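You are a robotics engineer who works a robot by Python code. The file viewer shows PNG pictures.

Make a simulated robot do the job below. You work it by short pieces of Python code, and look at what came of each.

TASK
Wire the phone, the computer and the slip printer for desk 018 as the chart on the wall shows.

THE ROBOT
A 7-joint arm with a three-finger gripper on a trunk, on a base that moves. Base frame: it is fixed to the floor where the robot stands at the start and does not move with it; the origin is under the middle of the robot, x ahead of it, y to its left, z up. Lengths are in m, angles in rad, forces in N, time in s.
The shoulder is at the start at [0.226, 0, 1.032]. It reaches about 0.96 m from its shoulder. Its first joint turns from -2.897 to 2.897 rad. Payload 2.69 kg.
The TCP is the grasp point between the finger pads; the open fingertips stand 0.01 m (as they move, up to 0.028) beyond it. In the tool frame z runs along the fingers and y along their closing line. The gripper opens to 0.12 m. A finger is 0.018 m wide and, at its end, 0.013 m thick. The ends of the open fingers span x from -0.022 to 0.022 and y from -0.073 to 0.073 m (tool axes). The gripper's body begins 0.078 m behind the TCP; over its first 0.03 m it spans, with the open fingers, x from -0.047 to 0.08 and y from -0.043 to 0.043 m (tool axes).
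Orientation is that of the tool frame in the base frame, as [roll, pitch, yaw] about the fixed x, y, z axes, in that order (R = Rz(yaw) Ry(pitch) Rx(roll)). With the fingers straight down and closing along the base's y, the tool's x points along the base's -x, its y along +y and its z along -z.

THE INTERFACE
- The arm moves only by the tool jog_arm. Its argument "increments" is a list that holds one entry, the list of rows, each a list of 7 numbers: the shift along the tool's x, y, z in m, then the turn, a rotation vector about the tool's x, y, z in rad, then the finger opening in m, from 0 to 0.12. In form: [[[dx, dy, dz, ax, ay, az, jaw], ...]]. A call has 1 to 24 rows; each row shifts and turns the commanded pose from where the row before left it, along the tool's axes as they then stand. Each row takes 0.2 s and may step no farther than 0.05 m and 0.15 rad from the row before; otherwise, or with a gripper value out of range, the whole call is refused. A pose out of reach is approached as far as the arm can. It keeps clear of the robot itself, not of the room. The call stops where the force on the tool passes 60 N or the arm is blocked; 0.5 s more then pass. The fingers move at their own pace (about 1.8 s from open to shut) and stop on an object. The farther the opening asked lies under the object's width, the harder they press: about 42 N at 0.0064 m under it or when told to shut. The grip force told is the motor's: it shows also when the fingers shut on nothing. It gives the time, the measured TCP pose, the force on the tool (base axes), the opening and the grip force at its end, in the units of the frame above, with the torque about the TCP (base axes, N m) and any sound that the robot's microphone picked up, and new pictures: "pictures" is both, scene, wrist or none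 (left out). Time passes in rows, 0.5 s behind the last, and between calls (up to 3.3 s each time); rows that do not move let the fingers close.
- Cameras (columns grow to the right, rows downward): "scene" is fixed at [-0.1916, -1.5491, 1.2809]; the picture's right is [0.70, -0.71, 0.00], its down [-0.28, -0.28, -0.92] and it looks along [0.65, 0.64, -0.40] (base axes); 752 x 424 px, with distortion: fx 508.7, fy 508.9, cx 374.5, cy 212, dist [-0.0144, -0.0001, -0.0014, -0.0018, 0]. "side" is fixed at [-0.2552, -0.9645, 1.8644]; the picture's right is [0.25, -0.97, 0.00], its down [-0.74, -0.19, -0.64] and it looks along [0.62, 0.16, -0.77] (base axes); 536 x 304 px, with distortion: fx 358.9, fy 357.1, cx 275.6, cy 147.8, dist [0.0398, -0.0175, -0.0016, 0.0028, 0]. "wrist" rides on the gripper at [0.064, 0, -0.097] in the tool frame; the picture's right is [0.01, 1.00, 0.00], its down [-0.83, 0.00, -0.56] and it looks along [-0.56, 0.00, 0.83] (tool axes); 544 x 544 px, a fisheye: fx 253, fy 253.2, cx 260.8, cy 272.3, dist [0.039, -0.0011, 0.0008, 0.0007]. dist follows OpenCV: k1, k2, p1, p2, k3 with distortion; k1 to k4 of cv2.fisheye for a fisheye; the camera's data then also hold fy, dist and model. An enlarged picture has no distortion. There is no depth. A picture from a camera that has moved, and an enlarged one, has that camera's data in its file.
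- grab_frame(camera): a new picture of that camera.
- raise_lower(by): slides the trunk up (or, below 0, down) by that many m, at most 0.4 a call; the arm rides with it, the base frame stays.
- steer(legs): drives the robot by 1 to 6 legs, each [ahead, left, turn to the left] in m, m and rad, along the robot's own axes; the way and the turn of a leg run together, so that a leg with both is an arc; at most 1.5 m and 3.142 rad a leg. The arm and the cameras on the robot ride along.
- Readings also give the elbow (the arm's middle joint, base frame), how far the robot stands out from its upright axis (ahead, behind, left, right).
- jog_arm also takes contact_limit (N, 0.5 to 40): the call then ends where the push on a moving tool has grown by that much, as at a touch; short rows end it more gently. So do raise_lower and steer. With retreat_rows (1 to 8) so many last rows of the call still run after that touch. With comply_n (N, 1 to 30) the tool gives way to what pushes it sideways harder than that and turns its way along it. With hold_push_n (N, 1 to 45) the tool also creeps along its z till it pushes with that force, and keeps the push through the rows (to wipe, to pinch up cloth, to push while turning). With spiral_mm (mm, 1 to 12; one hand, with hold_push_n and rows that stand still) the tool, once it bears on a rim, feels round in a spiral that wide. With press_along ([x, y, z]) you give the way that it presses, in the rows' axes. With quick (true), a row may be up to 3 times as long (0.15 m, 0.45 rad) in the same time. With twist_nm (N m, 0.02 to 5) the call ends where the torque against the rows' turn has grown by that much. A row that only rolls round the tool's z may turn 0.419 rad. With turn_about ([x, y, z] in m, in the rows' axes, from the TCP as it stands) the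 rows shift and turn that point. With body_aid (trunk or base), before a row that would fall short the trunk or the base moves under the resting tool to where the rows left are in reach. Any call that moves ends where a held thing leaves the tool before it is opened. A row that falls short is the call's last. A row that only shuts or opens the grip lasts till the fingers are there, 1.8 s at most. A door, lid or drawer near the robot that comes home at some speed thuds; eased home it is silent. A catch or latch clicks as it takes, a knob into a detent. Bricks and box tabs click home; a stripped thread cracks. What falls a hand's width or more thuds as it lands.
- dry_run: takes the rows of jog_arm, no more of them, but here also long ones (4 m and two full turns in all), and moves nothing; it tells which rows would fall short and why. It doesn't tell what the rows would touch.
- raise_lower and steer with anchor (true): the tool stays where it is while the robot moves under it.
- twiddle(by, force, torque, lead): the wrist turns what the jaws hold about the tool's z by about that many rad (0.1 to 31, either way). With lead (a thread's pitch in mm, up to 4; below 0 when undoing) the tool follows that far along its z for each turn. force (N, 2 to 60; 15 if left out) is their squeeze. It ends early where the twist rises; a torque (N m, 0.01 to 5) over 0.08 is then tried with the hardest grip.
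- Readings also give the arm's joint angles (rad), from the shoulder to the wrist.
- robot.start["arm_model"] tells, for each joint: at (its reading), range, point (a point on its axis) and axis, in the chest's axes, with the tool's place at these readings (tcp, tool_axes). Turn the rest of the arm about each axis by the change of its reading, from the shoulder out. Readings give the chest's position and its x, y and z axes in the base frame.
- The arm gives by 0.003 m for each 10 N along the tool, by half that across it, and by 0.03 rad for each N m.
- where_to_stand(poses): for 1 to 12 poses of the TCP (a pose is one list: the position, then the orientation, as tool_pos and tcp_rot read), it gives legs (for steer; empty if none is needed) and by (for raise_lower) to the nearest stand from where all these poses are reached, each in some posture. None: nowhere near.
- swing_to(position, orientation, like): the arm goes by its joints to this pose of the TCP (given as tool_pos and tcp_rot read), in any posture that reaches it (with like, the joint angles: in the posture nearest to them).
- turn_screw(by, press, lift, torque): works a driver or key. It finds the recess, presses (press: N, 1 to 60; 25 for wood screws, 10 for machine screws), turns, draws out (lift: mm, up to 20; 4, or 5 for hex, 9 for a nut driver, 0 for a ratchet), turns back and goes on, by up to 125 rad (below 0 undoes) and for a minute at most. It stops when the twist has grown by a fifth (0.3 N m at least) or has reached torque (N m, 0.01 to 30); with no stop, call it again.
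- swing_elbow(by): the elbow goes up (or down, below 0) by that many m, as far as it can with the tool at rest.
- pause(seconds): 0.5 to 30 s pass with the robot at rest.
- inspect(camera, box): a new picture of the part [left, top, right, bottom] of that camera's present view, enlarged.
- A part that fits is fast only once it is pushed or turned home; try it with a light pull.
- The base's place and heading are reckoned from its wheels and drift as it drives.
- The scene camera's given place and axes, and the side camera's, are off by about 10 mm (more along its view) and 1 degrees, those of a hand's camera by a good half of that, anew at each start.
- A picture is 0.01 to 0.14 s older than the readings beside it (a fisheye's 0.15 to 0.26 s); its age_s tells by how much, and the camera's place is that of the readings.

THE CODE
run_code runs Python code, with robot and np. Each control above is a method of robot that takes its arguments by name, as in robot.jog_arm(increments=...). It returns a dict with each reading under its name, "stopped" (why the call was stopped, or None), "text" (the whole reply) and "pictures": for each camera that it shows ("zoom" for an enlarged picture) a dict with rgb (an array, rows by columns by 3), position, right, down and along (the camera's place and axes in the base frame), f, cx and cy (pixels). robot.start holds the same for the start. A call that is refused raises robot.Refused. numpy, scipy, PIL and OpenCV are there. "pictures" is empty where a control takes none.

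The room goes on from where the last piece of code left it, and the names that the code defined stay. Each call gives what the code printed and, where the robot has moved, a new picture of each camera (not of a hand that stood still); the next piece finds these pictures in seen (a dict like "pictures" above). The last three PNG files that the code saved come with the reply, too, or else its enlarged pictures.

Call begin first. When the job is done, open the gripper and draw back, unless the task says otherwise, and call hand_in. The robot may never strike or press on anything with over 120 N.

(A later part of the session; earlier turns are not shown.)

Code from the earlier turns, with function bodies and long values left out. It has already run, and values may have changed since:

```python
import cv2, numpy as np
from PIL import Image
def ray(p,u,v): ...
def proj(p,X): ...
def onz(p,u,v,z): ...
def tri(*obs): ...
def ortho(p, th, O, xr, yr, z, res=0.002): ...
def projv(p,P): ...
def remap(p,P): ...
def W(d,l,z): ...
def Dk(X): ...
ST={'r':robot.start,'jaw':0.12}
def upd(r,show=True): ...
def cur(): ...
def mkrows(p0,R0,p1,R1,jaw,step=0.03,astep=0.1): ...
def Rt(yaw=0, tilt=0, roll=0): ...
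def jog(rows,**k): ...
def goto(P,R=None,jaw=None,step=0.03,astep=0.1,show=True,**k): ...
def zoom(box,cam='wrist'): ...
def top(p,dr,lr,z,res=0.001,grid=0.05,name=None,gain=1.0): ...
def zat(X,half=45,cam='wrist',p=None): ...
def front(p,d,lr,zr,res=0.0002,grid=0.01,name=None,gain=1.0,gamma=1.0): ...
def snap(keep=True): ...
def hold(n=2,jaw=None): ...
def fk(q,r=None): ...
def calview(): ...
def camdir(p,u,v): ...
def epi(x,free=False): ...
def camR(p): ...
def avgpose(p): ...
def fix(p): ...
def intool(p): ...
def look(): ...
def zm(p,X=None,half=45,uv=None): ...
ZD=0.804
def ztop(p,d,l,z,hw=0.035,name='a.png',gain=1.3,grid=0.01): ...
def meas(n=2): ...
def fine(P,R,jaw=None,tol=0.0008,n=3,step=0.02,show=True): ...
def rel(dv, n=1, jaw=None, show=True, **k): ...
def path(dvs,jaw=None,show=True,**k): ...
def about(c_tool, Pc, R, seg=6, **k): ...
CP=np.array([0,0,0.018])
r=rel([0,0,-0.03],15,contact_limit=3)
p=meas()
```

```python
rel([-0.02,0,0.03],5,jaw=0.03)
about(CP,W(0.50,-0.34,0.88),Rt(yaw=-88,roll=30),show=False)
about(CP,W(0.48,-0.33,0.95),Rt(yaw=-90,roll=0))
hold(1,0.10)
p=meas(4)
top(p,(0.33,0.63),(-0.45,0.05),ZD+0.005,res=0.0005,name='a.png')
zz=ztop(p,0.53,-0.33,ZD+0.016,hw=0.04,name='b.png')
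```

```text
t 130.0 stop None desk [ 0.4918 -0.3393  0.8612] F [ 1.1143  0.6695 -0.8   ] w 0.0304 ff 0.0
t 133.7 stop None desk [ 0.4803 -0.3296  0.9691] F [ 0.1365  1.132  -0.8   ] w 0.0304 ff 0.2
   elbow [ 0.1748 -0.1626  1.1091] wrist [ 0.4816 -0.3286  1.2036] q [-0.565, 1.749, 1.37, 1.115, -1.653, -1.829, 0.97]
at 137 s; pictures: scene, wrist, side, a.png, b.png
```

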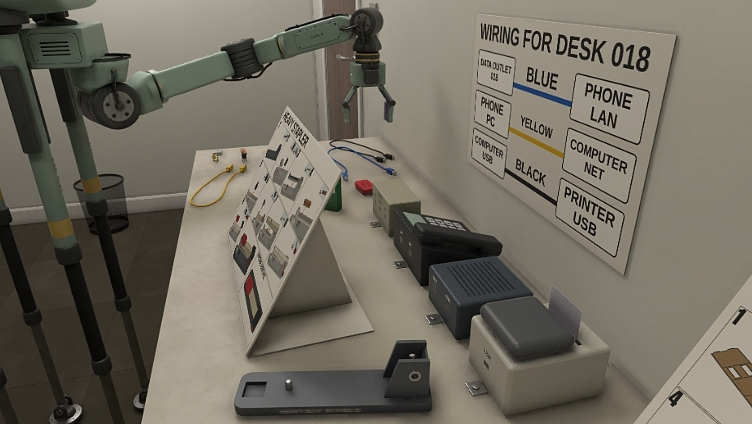

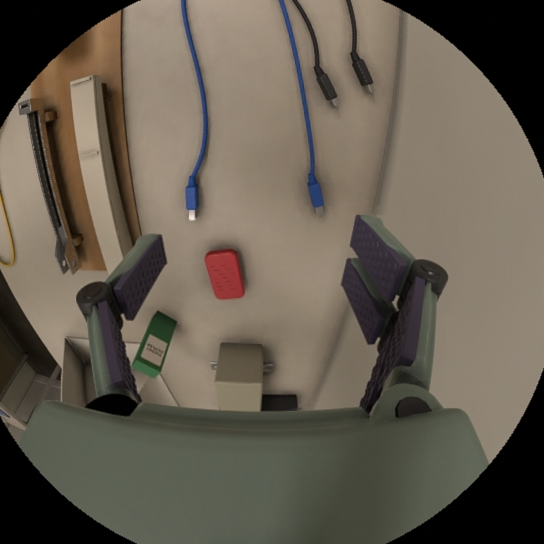

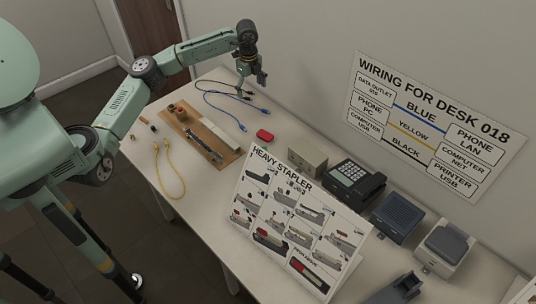

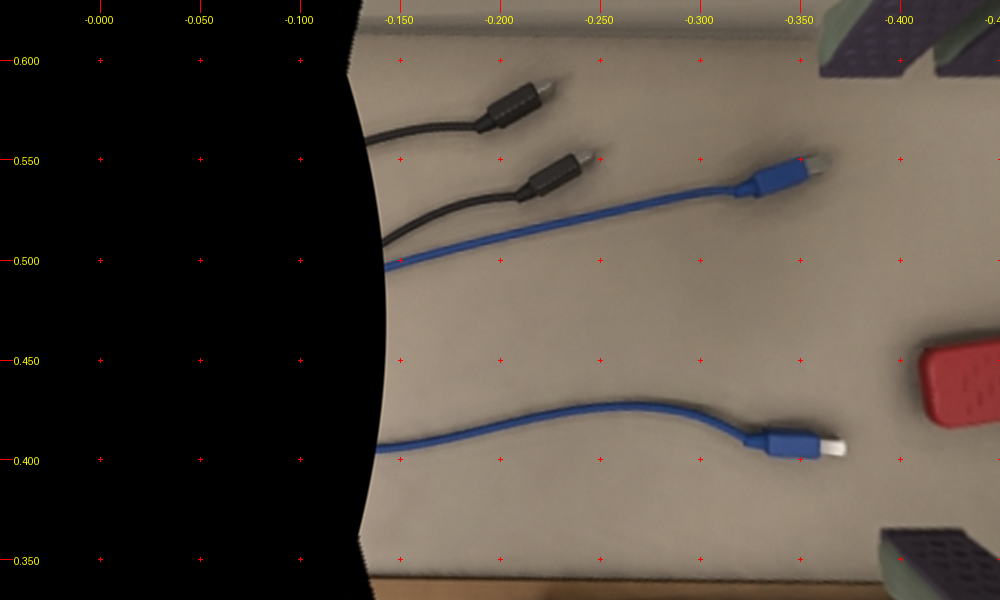

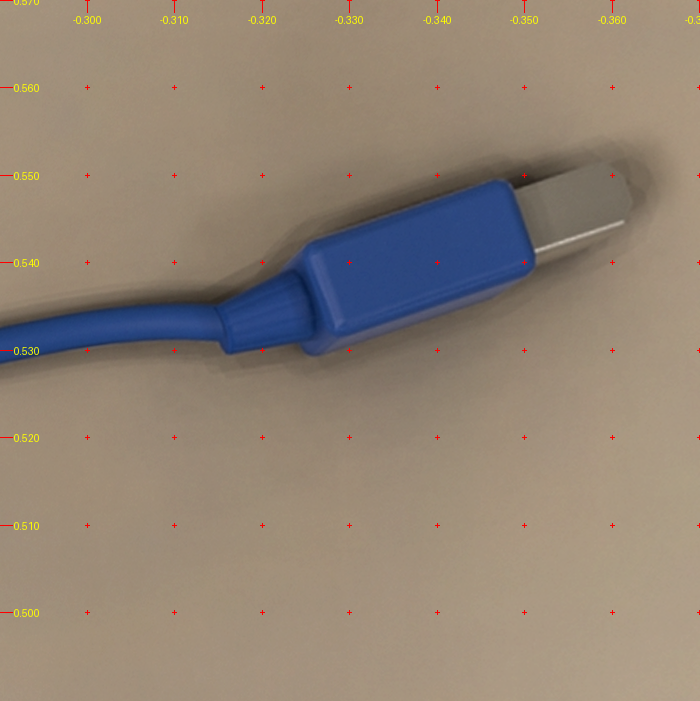

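```python
def adir(yaw): return np.array([np.cos(np.radians(yaw)),np.sin(np.radians(yaw)),0])
def pick(d,l,yaw,xc=0.0,roll=0,tilt=0,open_=0.026,grip=0.008,zc=0.828,pics=True,h0=0.014):
    # plug body centre at (d,l); xc: where the centre comes to lie along the tool's x
    R=Rt(yaw=yaw,roll=roll,tilt=tilt);c=np.array([xc,0,0.020])
    Pc=W(d,l,zc-0.020)
    fine(Pc+[0,0,0.035]-R@c,R,jaw=open_,n=2,show=False)
    p=fine(Pc+[0,0,h0]-R@c,R,step=0.008)
    if pics: Image.fromarray(zm(p,uv=(261,240),half=70)['rgb']).save('a.png')
    r=rel([0,0,-h0-0.008],int((h0+0.008)/0.0015),contact_limit=3.5)
    return r
def close(grip):
    hold(1,grip);hold(4);upd(ST['r'])
goto(W(0.53,-0.345,0.90),Rt(yaw=-72,roll=4),jaw=0.026)
r=pick(0.5408,-0.3385,-70.4,xc=0.010,roll=4)
close(0.008)
p=look();Image.fromarray(zm(p,uv=(261,240),half=70)['rgb']).save('b.png')
rel([0,0,0.02],8);p=meas(4);upd(ST['r']);Image.fromarray(zm(p,uv=(261,240),half=70)['rgb']).save('c.png')
```

```text
t 138.8 stop None desk [ 0.53   -0.3455  0.9015] F [ 0.3605 -0.6     0.1   ] w 0.0263 ff 0.1
   err mm [ 0.0292 -0.4574  1.5   ] deg [ 0.0848 -0.2604  0.0628] elbow [ 0.1941 -0.1968  1.0744] q [-0.463, 1.658, 1.426, 0.99, -1.508, -1.693, 0.712]
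fine [ 0.5428 -0.3489  0.8419] err [-0.0053  0.4706  0.059 ] [-0.1411  0.2116  0.2933] F [ 0.2265 -0.1439 -0.36  ] w 0.0263
t 149.4 stop stopped in row 11: the force on the tool changed by as much as was asked; the commanded pose now lies on the row's line, as far along as the tool got desk [ 0.5437 -0.348   0.83  ] F [-0.4974  0.0511  0.4   ] w 0.0263 ff 0.1
t 151.3 stop None desk [ 0.5445 -0.3472  0.8314] F [-0.0169 -0.3602  0.5   ] w 0.012 ff 22.0
t 153.3 stop None desk [ 0.5453 -0.348   0.8532] F [-0.3432  0.3771 -0.6   ] w 0.012 ff 21.7
t 154.1 stop None desk [ 0.5453 -0.3475  0.853 ] F [ 0.0861 -0.5316 -0.8   ] w 0.012 ff 21.9
at 154 s; pictures: scene, wrist, side, a.png, b.png, c.png
```

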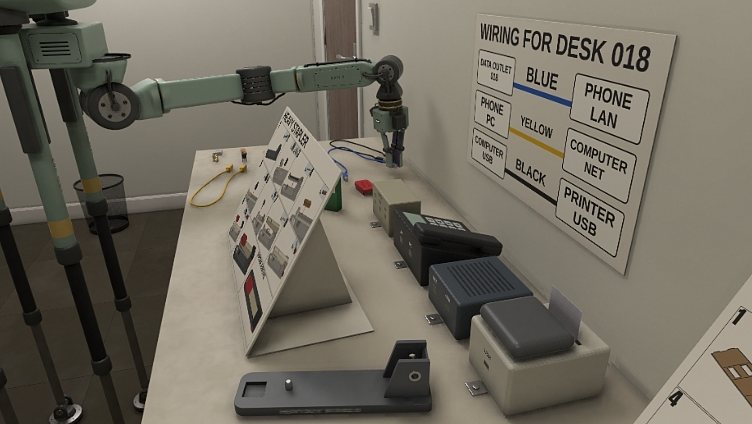

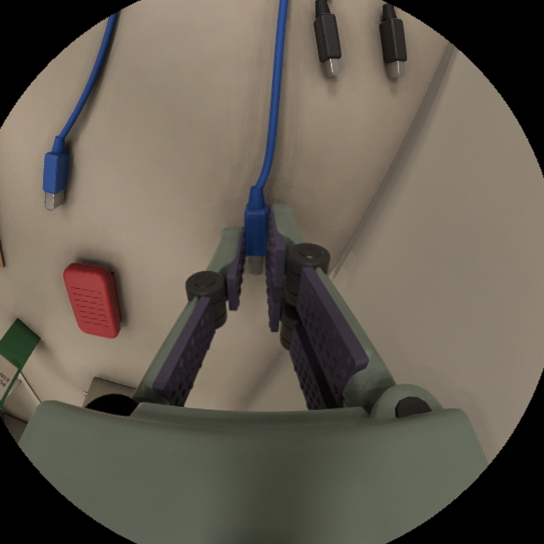

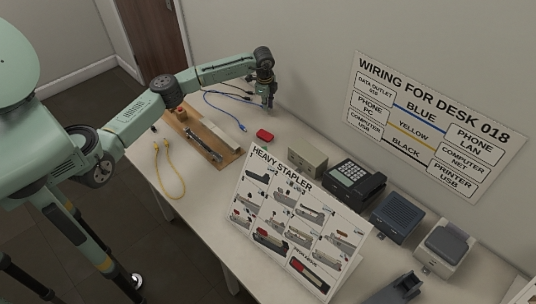

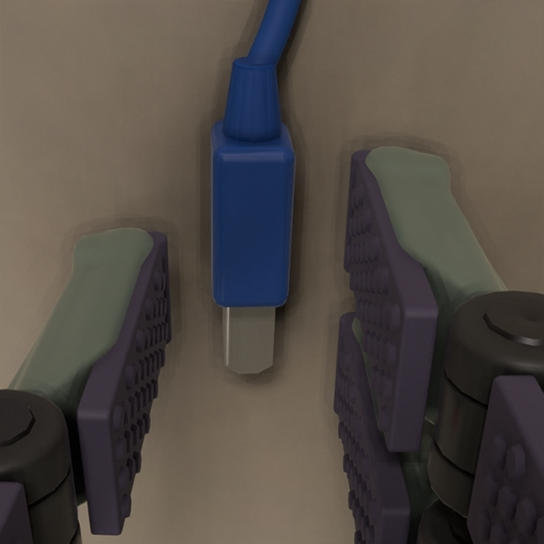

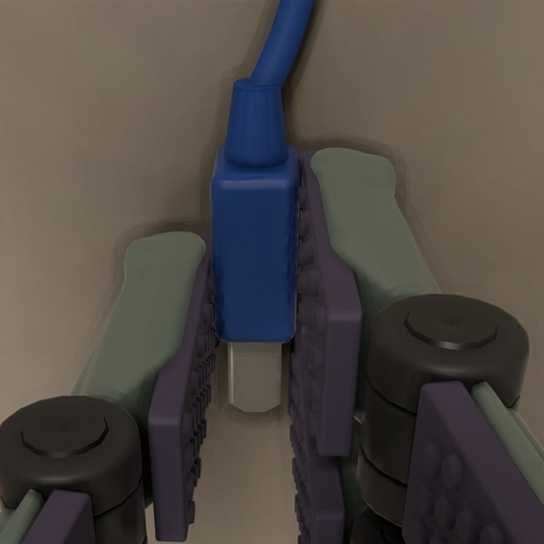

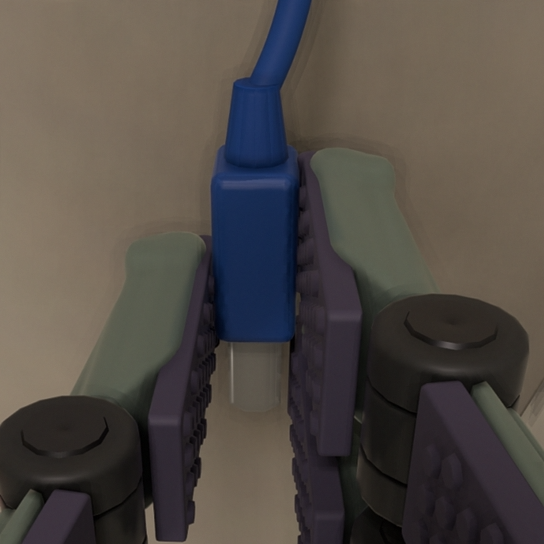

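```python
CP=np.array([0.010,0,0.019])
r=about(CP,W(0.545,-0.333,0.845),Rt(yaw=-80,roll=30),astep=0.06,step=0.008)
r=about(CP,W(0.555,-0.330,0.845),Rt(yaw=-90,roll=68),astep=0.06,step=0.008)
if r['finger_force']>10:
    r=rel([0,0,-0.027],18,contact_limit=3)
    rel([0,0,0.001])
    p=meas();Image.fromarray(zm(p,uv=(261,230),half=70)['rgb']).save('a.png')
    ST['jaw']=0.0155
    upd(robot.jog_arm(increments=[[[0,0.0015,0,0,0,0,0.008],[0,0,0,0,0,0,0.0155],[0,0,0,0,0,0,0.0155],[0,0,0,0,0,0,0.0155]]]))
    p=meas(5);Image.fromarray(zm(p,uv=(261,230),half=70)['rgb']).save('b.png')
    Image.fromarray(zat(W(0.53,-0.34,0.845),36,'scene')['rgb']).save('c.png')
```

```text
t 156.5 stop None desk [ 0.5361 -0.3453  0.8601] F [-0.7372 -0.3263  0.3   ] w 0.012 ff 21.7
   elbow [ 0.1564 -0.1185  1.0391] wrist [ 0.4195 -0.3651  1.0639] q [-0.698, 1.559, 1.494, 1.534, -1.101, -1.374, 0.511]
t 159.2 stop None desk [ 0.5359 -0.341   0.8514] F [0.5658 0.2233 0.3   ] w 0.012 ff 21.9
   elbow [ 0.096  -0.061   0.9655] wrist [ 0.3194 -0.3397  0.9413] q [-0.942, 1.375, 1.686, 1.904, -0.213, -1.023, 0.195]
t 163.1 stop None desk [ 0.5374 -0.3394  0.8265] F [0.3429 0.206  1.7   ] w 0.012 ff 22.4
t 163.7 stop None desk [ 0.5367 -0.3401  0.8258] F [-0.3432  0.3771  0.4   ] w 0.012 ff 22.4
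t 165.3 stop None desk [ 0.5388 -0.3394  0.8272] F [-0.4805  0.4113  0.6   ] w 0.0153 ff 0.0
at 166 s; pictures: scene, wrist, side, a.png, b.png, c.png
```

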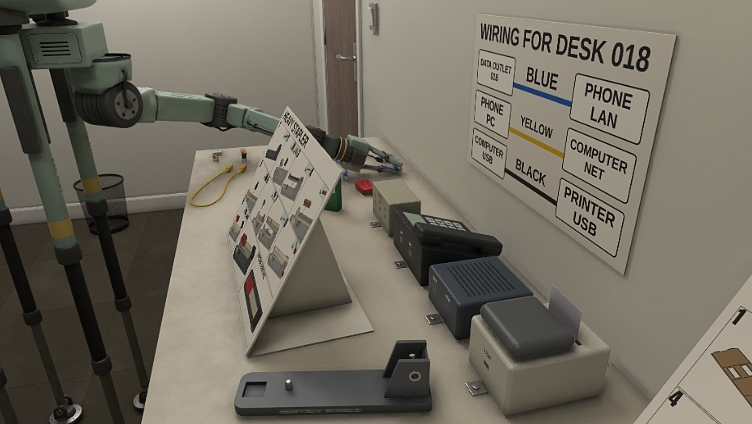

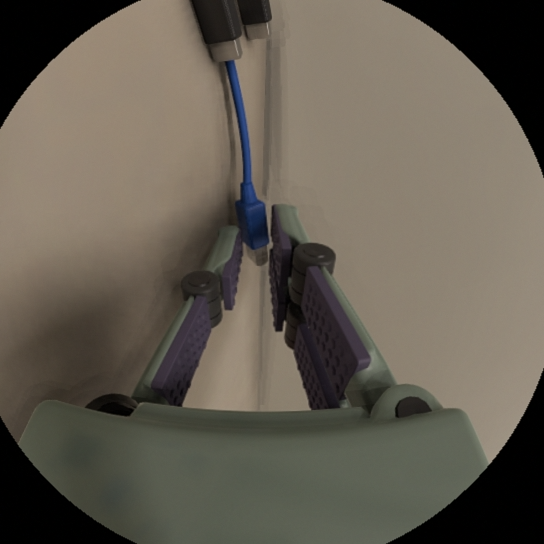

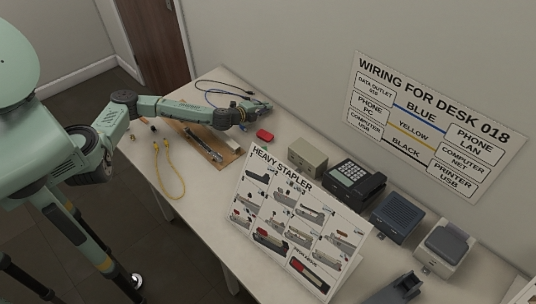

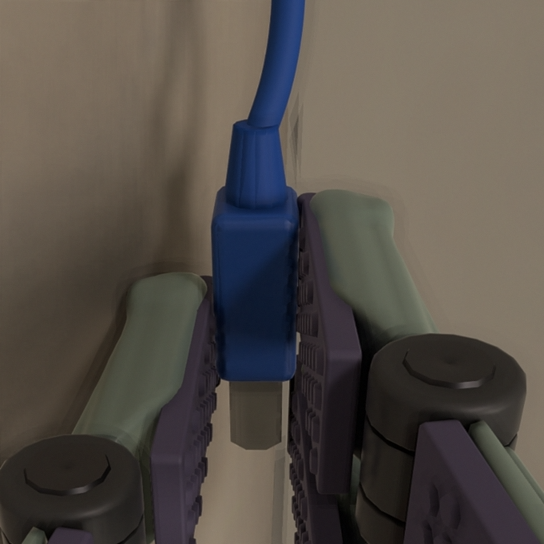

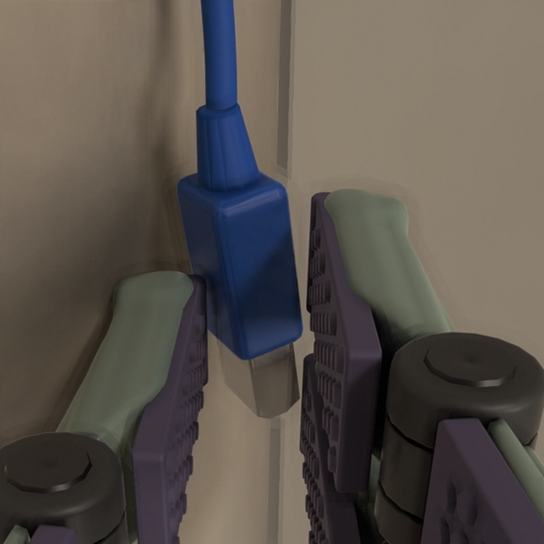

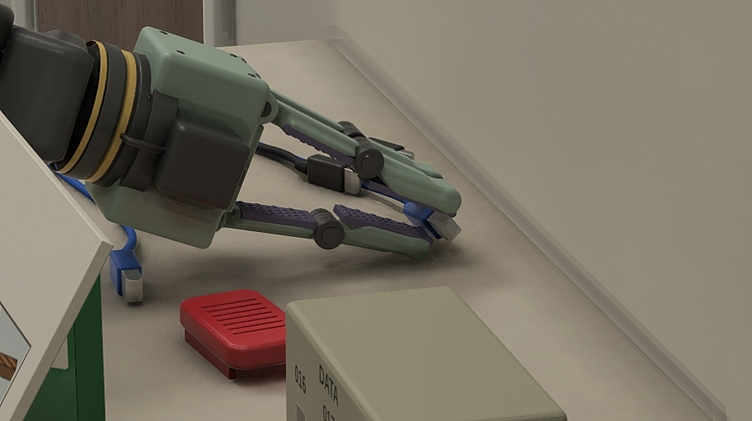

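```python
close(0.008)
p=look();Image.fromarray(zm(p,uv=(261,230),half=70)['rgb']).save('b.png')
Image.fromarray(zat(W(0.55,-0.34,0.84),36,'scene')['rgb']).save('c.png')
```

```text
t 168.1 stop None desk [ 0.5388 -0.3394  0.827 ] F [ 0.9598  0.9267 -0.1   ] w 0.0086 ff 0.0
at 168 s; pictures: scene, wrist, side, b.png, c.png
```

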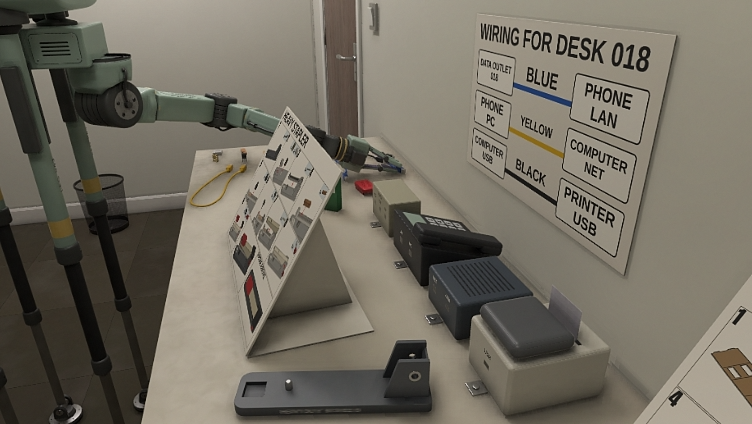

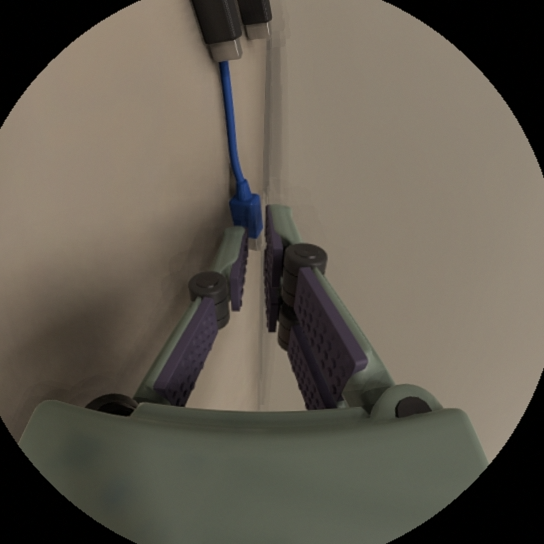

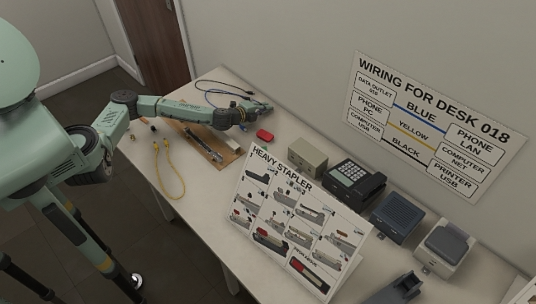

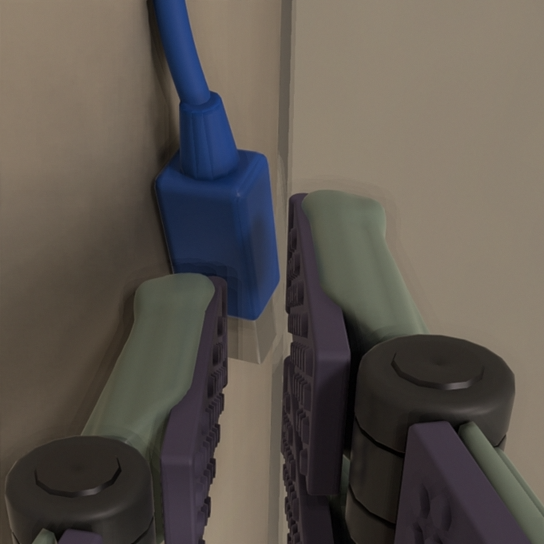

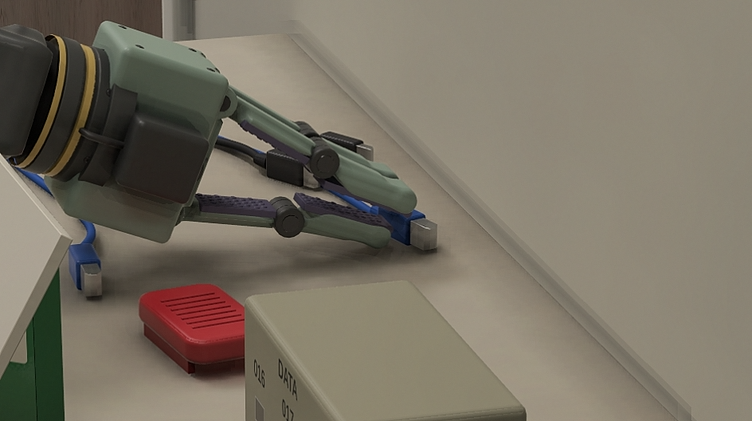

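```python
CP=np.array([0,0,0.018])
rel([-0.006,0,0.012],3,jaw=0.009,show=False)
rel([-0.02,0,0.03],5,show=False)
about(CP,W(0.48,-0.34,0.885),Rt(yaw=-88,roll=30),show=False)
about(CP,W(0.40,-0.36,0.885),Rt(yaw=-90,roll=0))
hold(1,0.09)
p=meas(6);pa=p
za=ztop(p,0.375,-0.345,ZD+0.016,hw=0.055,name='a.png')
goto(W(0.42,-0.36,0.92),Rt(yaw=-90,roll=-12));p=meas(3)
zb=zm(p,W(0.345,-0.345,0.81),half=50);Image.fromarray(zb['rgb']).save('b.png')
Image.fromarray(zm(p,W(0.57,-0.33,0.81),half=50)['rgb']).save('c.png')
```

```text
t 175.2 stop None desk [ 0.401  -0.3577  0.9043] F [ 0.7718 -0.1196  0.2   ] w 0.0086 ff 0.1
   elbow [ 0.1482 -0.1063  1.0709] wrist [ 0.4005 -0.3569  1.1405] q [-0.735, 1.646, 1.386, 1.581, -1.651, -1.751, 0.693]
t 180.2 stop None desk [ 0.42   -0.3604  0.9199] F [-0.0519  0.6688  0.    ] w 0.0901 ff 0.1
   err mm [ 0.0395 -0.4473 -0.1   ] deg [ 0.0573  0.066  -0.0426] elbow [ 0.1733 -0.1582  1.0962] q [-0.578, 1.73, 1.475, 1.237, -1.831, -1.874, 0.846]
at 181 s; pictures: scene, wrist, side, a.png, b.png, c.png
```

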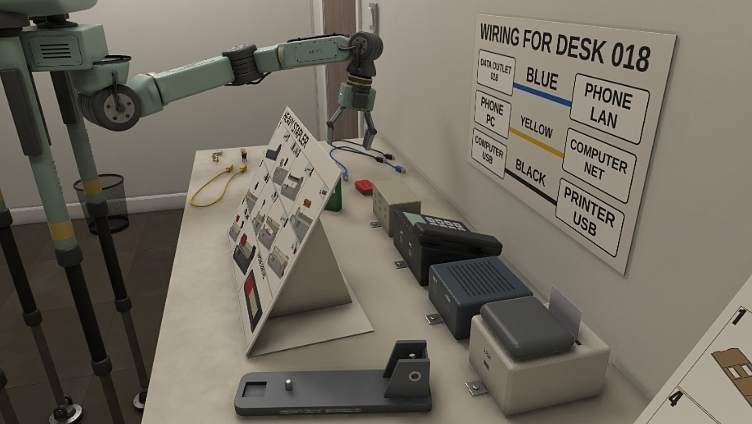

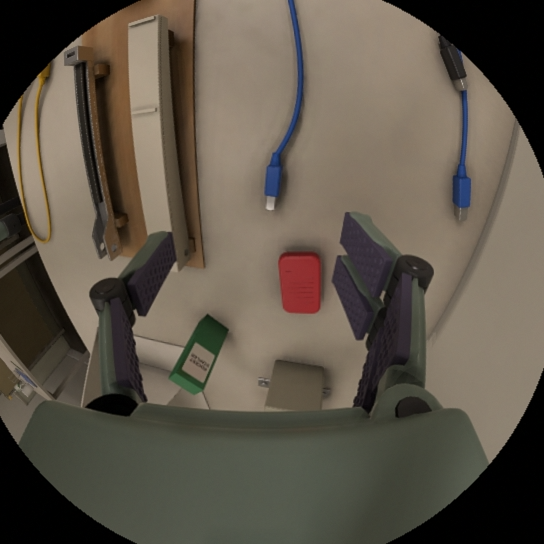

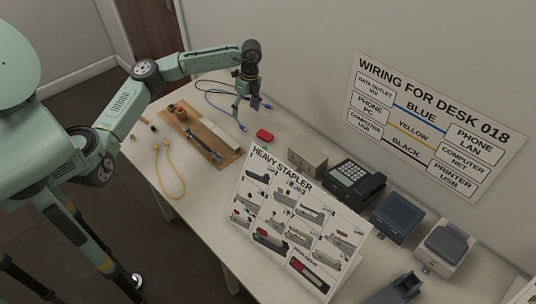

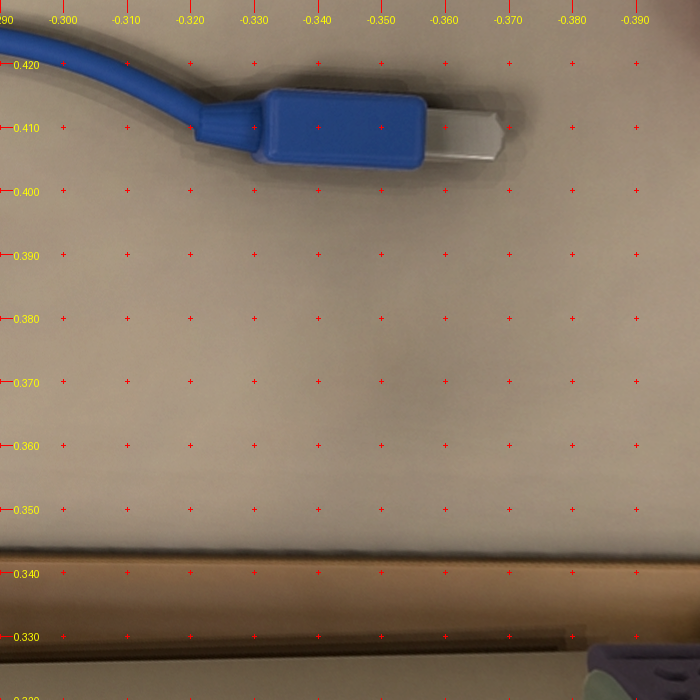

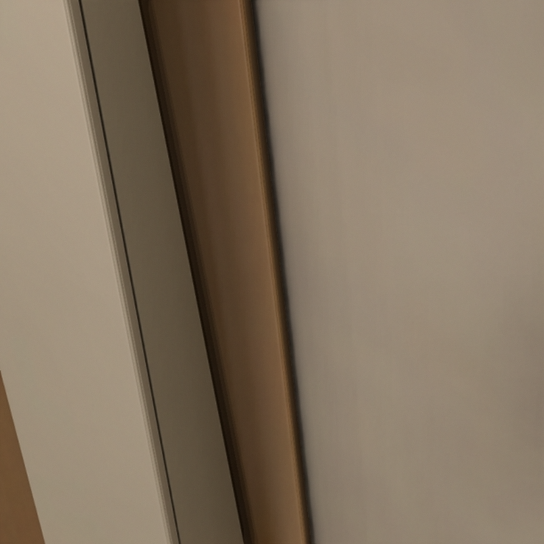

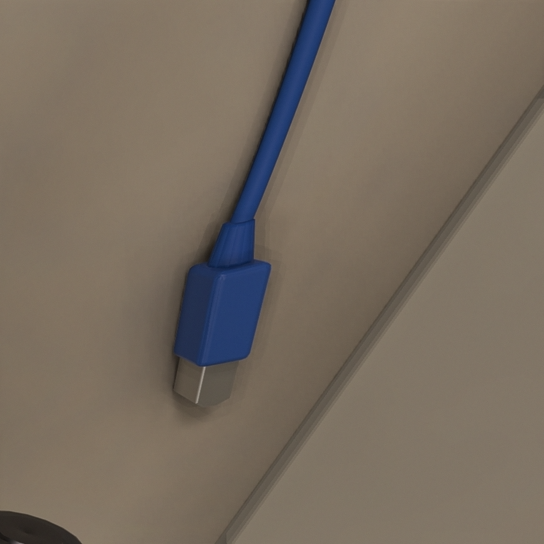

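```python
R=Rt(yaw=-91)
goto(W(0.445,-0.340,0.875),R,jaw=0.002);hold(6)
p=fine(W(0.440,-0.340,0.836),R,step=0.01)
rel([-0.055,0,0],22);p=meas()
zz=ztop(p,0.36,-0.345,ZD+0.016,hw=0.035,name='a.png');Image.fromarray(zz['rgb']).save('b.png')
print(Dk(p['P']))
```

```text
t 182.0 stop None desk [ 0.4456 -0.339   0.8732] F [ 0.8917  0.0692 -0.6   ] w 0.0206 ff 2.1
   err mm [ 0.6478  1.0062 -1.8   ] deg [ 0.339  -0.2693 -0.0748] elbow [ 0.1544 -0.1233  1.0933] q [-0.686, 1.747, 1.574, 1.401, -1.74, -1.599, 0.855]
fine [ 0.4398 -0.3395  0.8362] err [ 0.1713 -0.4783 -0.2038] [-0.1255 -0.2433  0.0715] F [0.2229 0.0756 0.3   ] w 0.0
t 191.9 stop None desk [ 0.3852 -0.3401  0.8369] F [-0.2056 -0.2402 -1.    ] w 0.0 ff 30.2
[ 0.3849 -0.3387  0.8381]
at 193 s; pictures: scene, wrist, side, a.png, b.png
```

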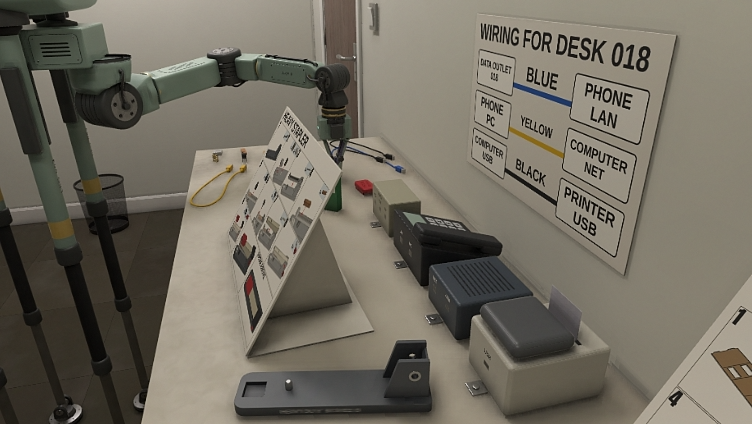

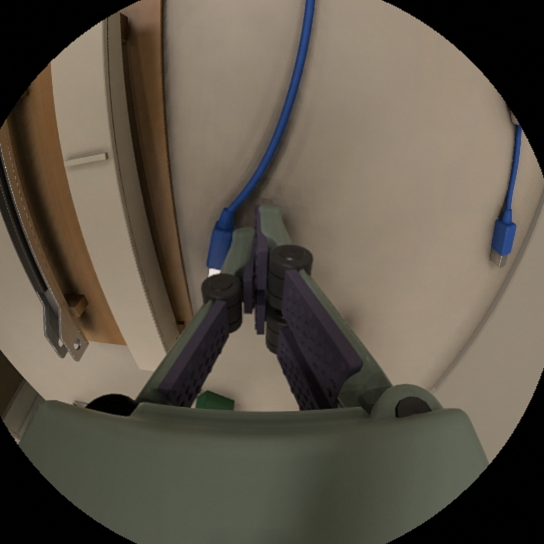

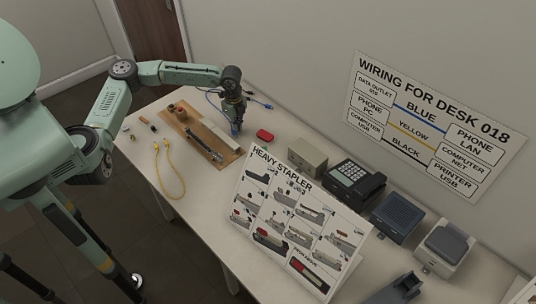

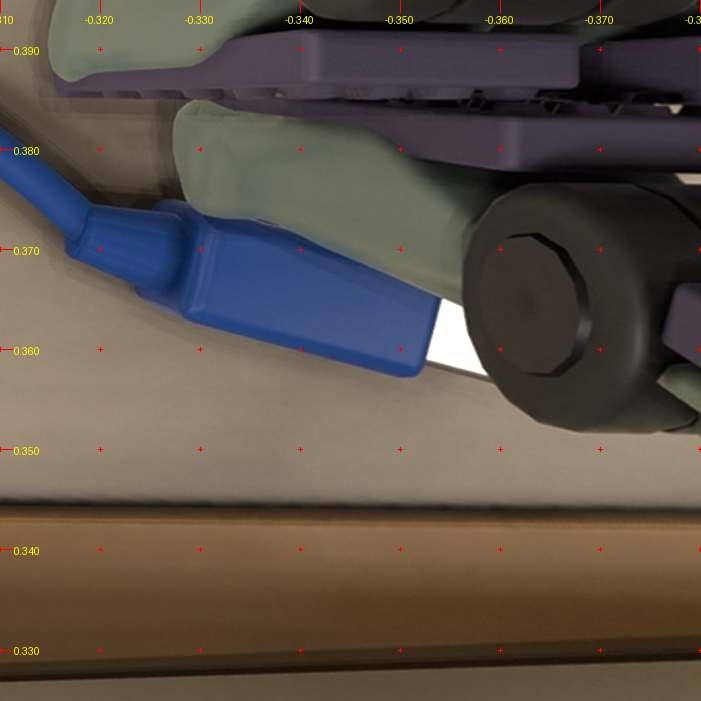

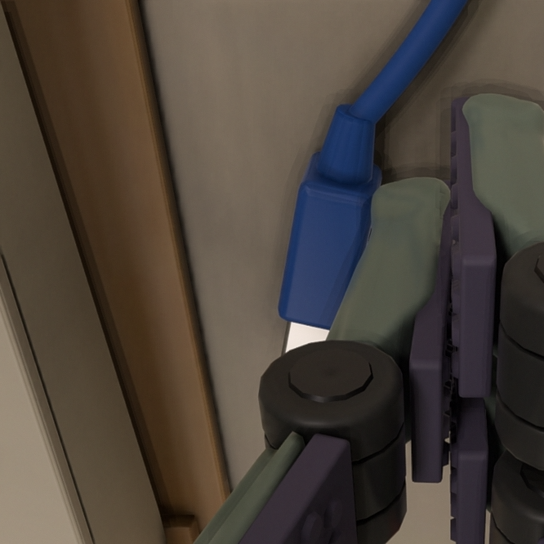

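```python
rel([-0.020,0,0],10);p=meas()
zz=ztop(p,0.35,-0.34,ZD+0.016,hw=0.03,name='a.png');print(Dk(p['P']))
rel([-0.003,0,0],2);p=meas()
zz=ztop(p,0.35,-0.34,ZD+0.016,hw=0.03,name='b.png');print(Dk(p['P']))
```

```text
t 195.0 stop None desk [ 0.3662 -0.34    0.8392] F [ 2.3839 -0.0842  3.4   ] w 0.0 ff 30.6
[ 0.3652 -0.3397  0.8396]
t 196.2 stop None desk [ 0.3634 -0.3381  0.8396] F [2.0064 0.1556 3.6   ] w 0.0 ff 30.8
[ 0.3624 -0.3387  0.8392]
at 197 s; pictures: scene, wrist, side, a.png, b.png
```

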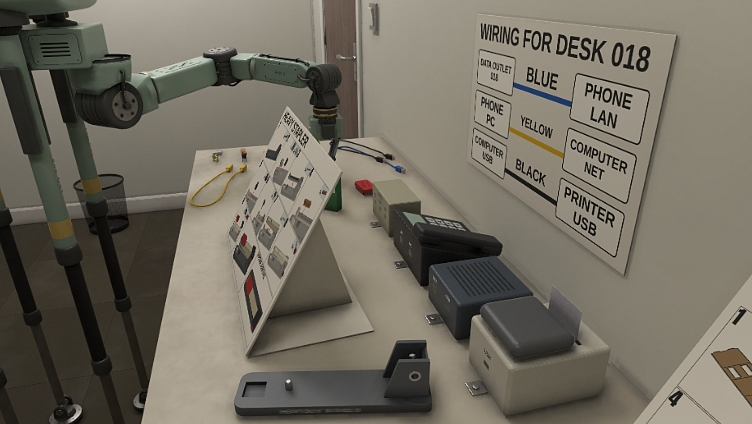

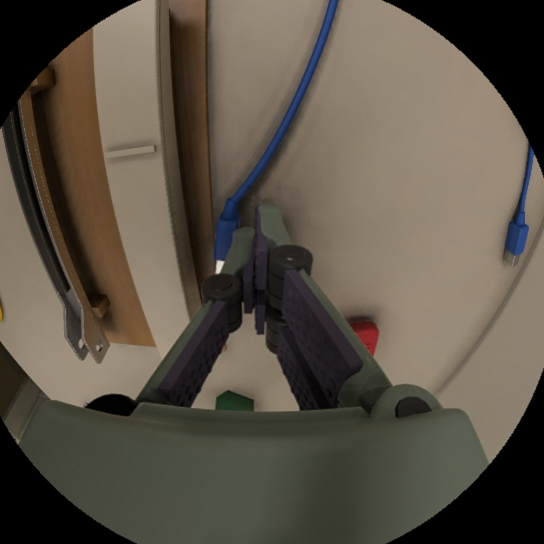

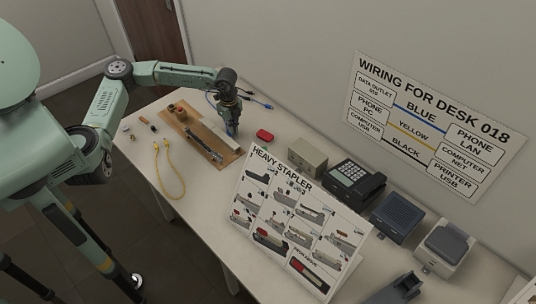

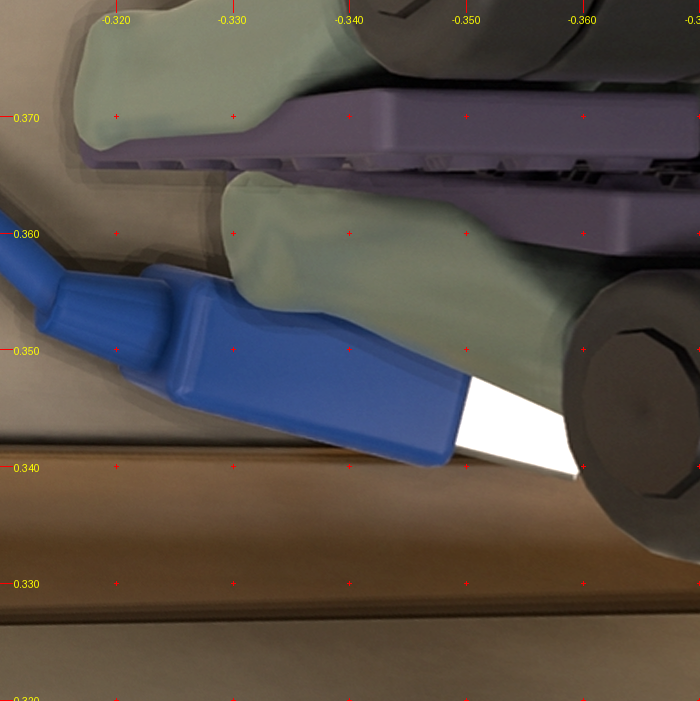

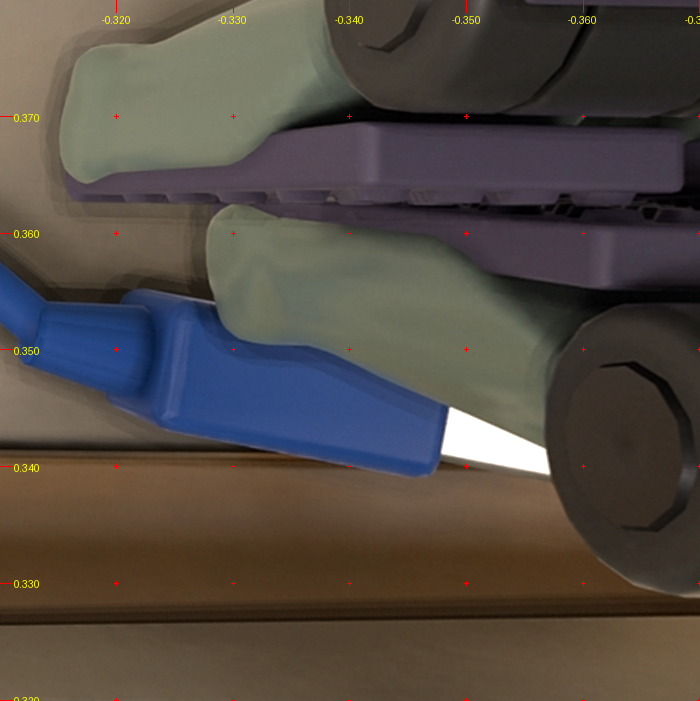

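```python
rel([0.012,0.003,0.002],4)
p=fine(W(0.374,-0.335,0.832),Rt(yaw=-91),step=0.005)
r=rel([-0.016,0,0],16,contact_limit=2.5);p=meas(4);print(ST['r'].get('mean force'))
zz=ztop(p,0.35,-0.335,ZD+0.016,hw=0.03,name='a.png');print(Dk(p['P']))
```

```text
t 197.8 stop None desk [ 0.3745 -0.3363  0.8388] F [ 0.7027  0.7722 -0.3   ] w 0.0 ff 30.4
fine [ 0.3747 -0.3355  0.8322] err [-0.6852  0.455  -0.1764] [-0.0398  0.2384  0.1293] F [-0.547  -0.0604 -0.33  ] w 0.0
t 205.1 stop stopped in row 16: the force on the tool changed by as much as was asked; the commanded pose now lies on the row's line, as far along as the tool got desk [ 0.3597 -0.3351  0.8333] F [ 2.0237 -0.0673  0.5   ] w 0.0 ff 30.5
[1.43, -1.04, 1.05]
[ 0.3606 -0.3353  0.8311]
at 206 s; pictures: scene, wrist, side, a.png
```

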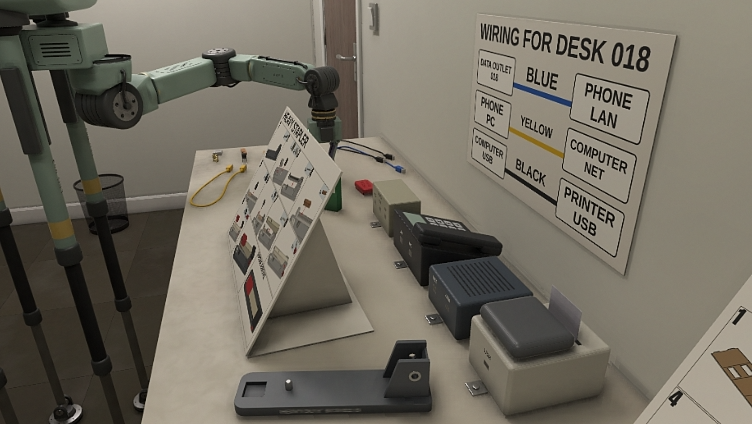

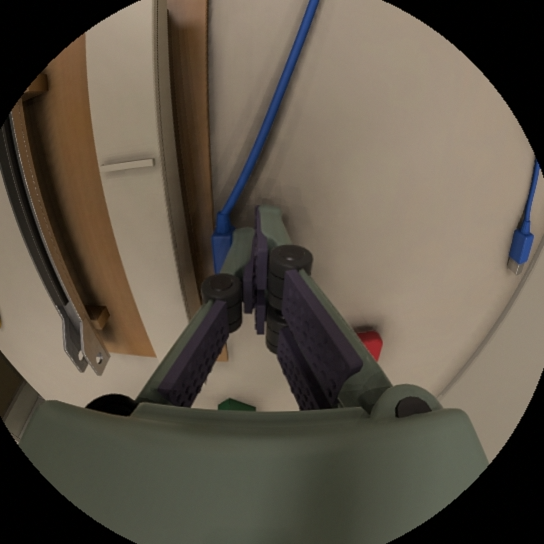

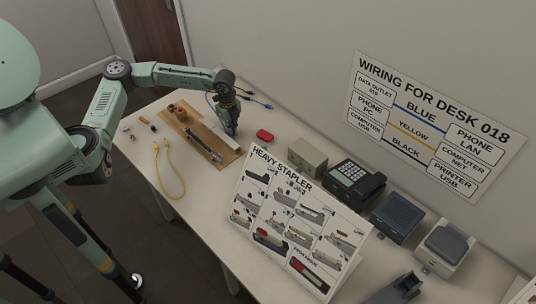

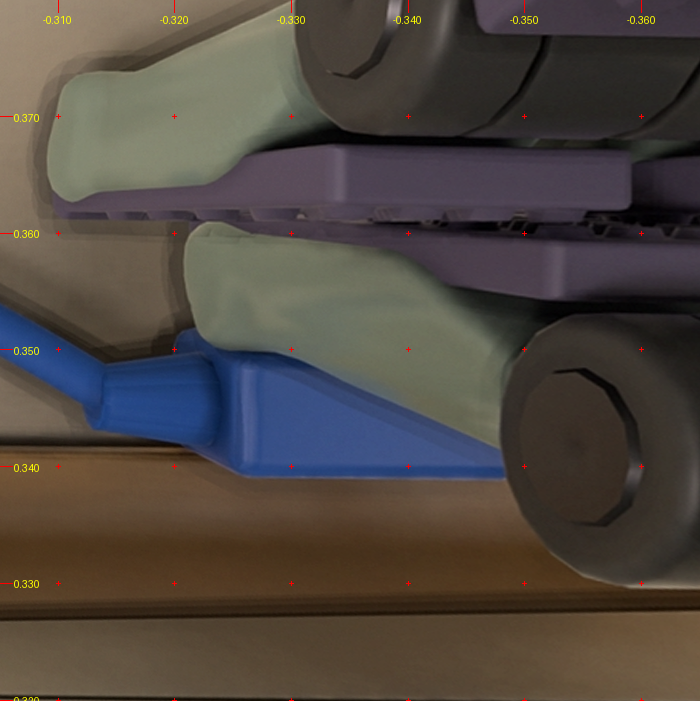

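```python
def strip(ims,name,w=None):
    ims=[Image.fromarray(i) if isinstance(i,np.ndarray) else i for i in ims]
    if w: ims=[i.resize((w,int(i.height*w/i.width)),Image.LANCZOS) for i in ims]
    im=Image.new('RGB',(sum(i.width for i in ims),max(i.height for i in ims)));x=0
    for i in ims: im.paste(i,(x,0));x+=i.width
    im.save(name)
ims=[]
for dv in ([-0.003,0,0.004],[-0.003,0,0.003],[-0.003,0,0.0015]):
    rel(dv,3,contact_limit=5);p=meas(3);print(ST['r'].get('mean force'),Dk(p['P']))
    ims.append(zm(p,uv=(235,235),half=45)['rgb'])
strip(ims,'a.png',450)
```

```text
t 207.0 stop None desk [ 0.3581 -0.3347  0.8351] F [1.4576 0.2925 1.5   ] w 0.0 ff 31.0
[0.45, -0.31, 0.28] [ 0.3571 -0.3348  0.8348]
t 208.8 stop None desk [ 0.354  -0.3347  0.8369] F [0.2572 0.1545 0.8   ] w 0.0 ff 30.0
[0.23, -0.36, 0.05] [ 0.3539 -0.3355  0.8382]
t 210.2 stop None desk [ 0.3525 -0.3342  0.8398] F [ 0.7891 -0.3425 -0.1   ] w 0.0 ff 30.6
[0.51, -0.91, 0.91] [ 0.3505 -0.3344  0.8405]
at 211 s; pictures: scene, wrist, side, a.png
```

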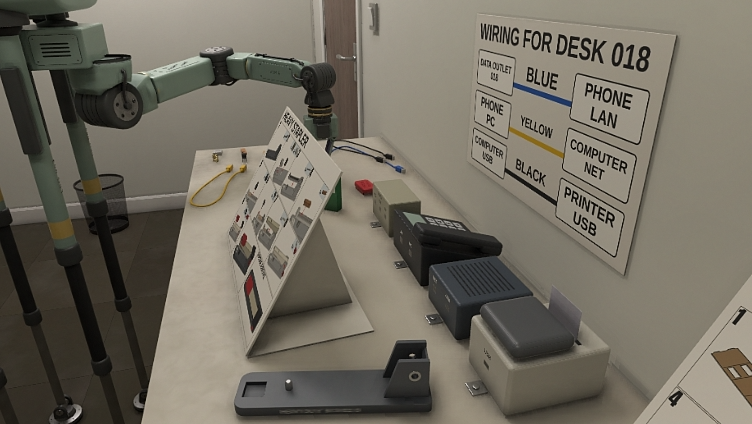

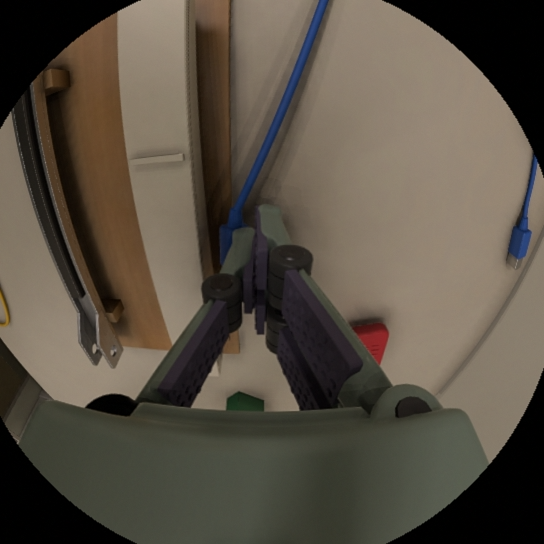

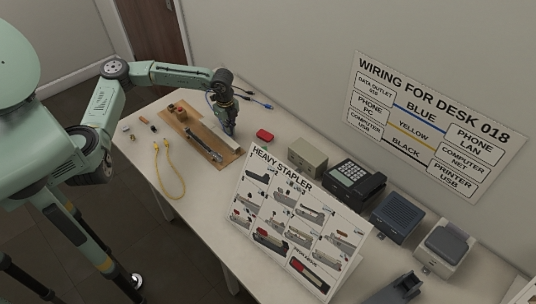

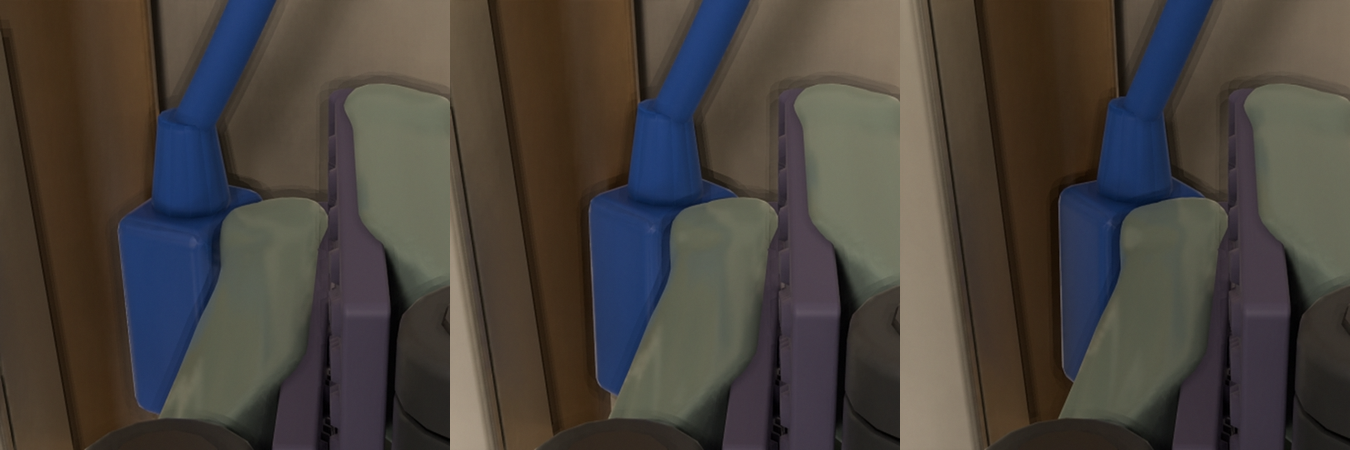

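```python
ims=[]
for dv in ([-0.003,0,0.0],[-0.003,0,-0.001],[-0.002,0,-0.002]):
    rel(dv,3,contact_limit=4);p=meas(3);print(ST['r'].get('mean force'),Dk(p['P']))
    ims.append(zm(p,uv=(240,235),half=45)['rgb'])
strip(ims,'a.png',450)
```

```text
t 212.1 stop None desk [ 0.3483 -0.3348  0.8429] F [1.6452 1.9218 3.9   ] w 0.0 ff 30.6
[0.7, 0.2, 2.41] [ 0.3483 -0.3355  0.8419]
t 213.9 stop None desk [ 0.3449 -0.336   0.8423] F [-0.2917  0.2914  4.7   ] w 0.0 ff 30.8
[0.74, 0.27, 4.75] [ 0.3447 -0.3359  0.8419]
t 215.8 stop stopped in row 3: the force on the tool changed by as much as was asked; the commanded pose now lies on the row's line, as far along as the tool got desk [ 0.3453 -0.3363  0.8425] F [0.2226 0.6004 2.9   ] w 0.0 ff 30.5
[0.9, 0.75, 3.96] [ 0.3459 -0.335   0.8414]
at 217 s; pictures: scene, wrist, side, a.png
```

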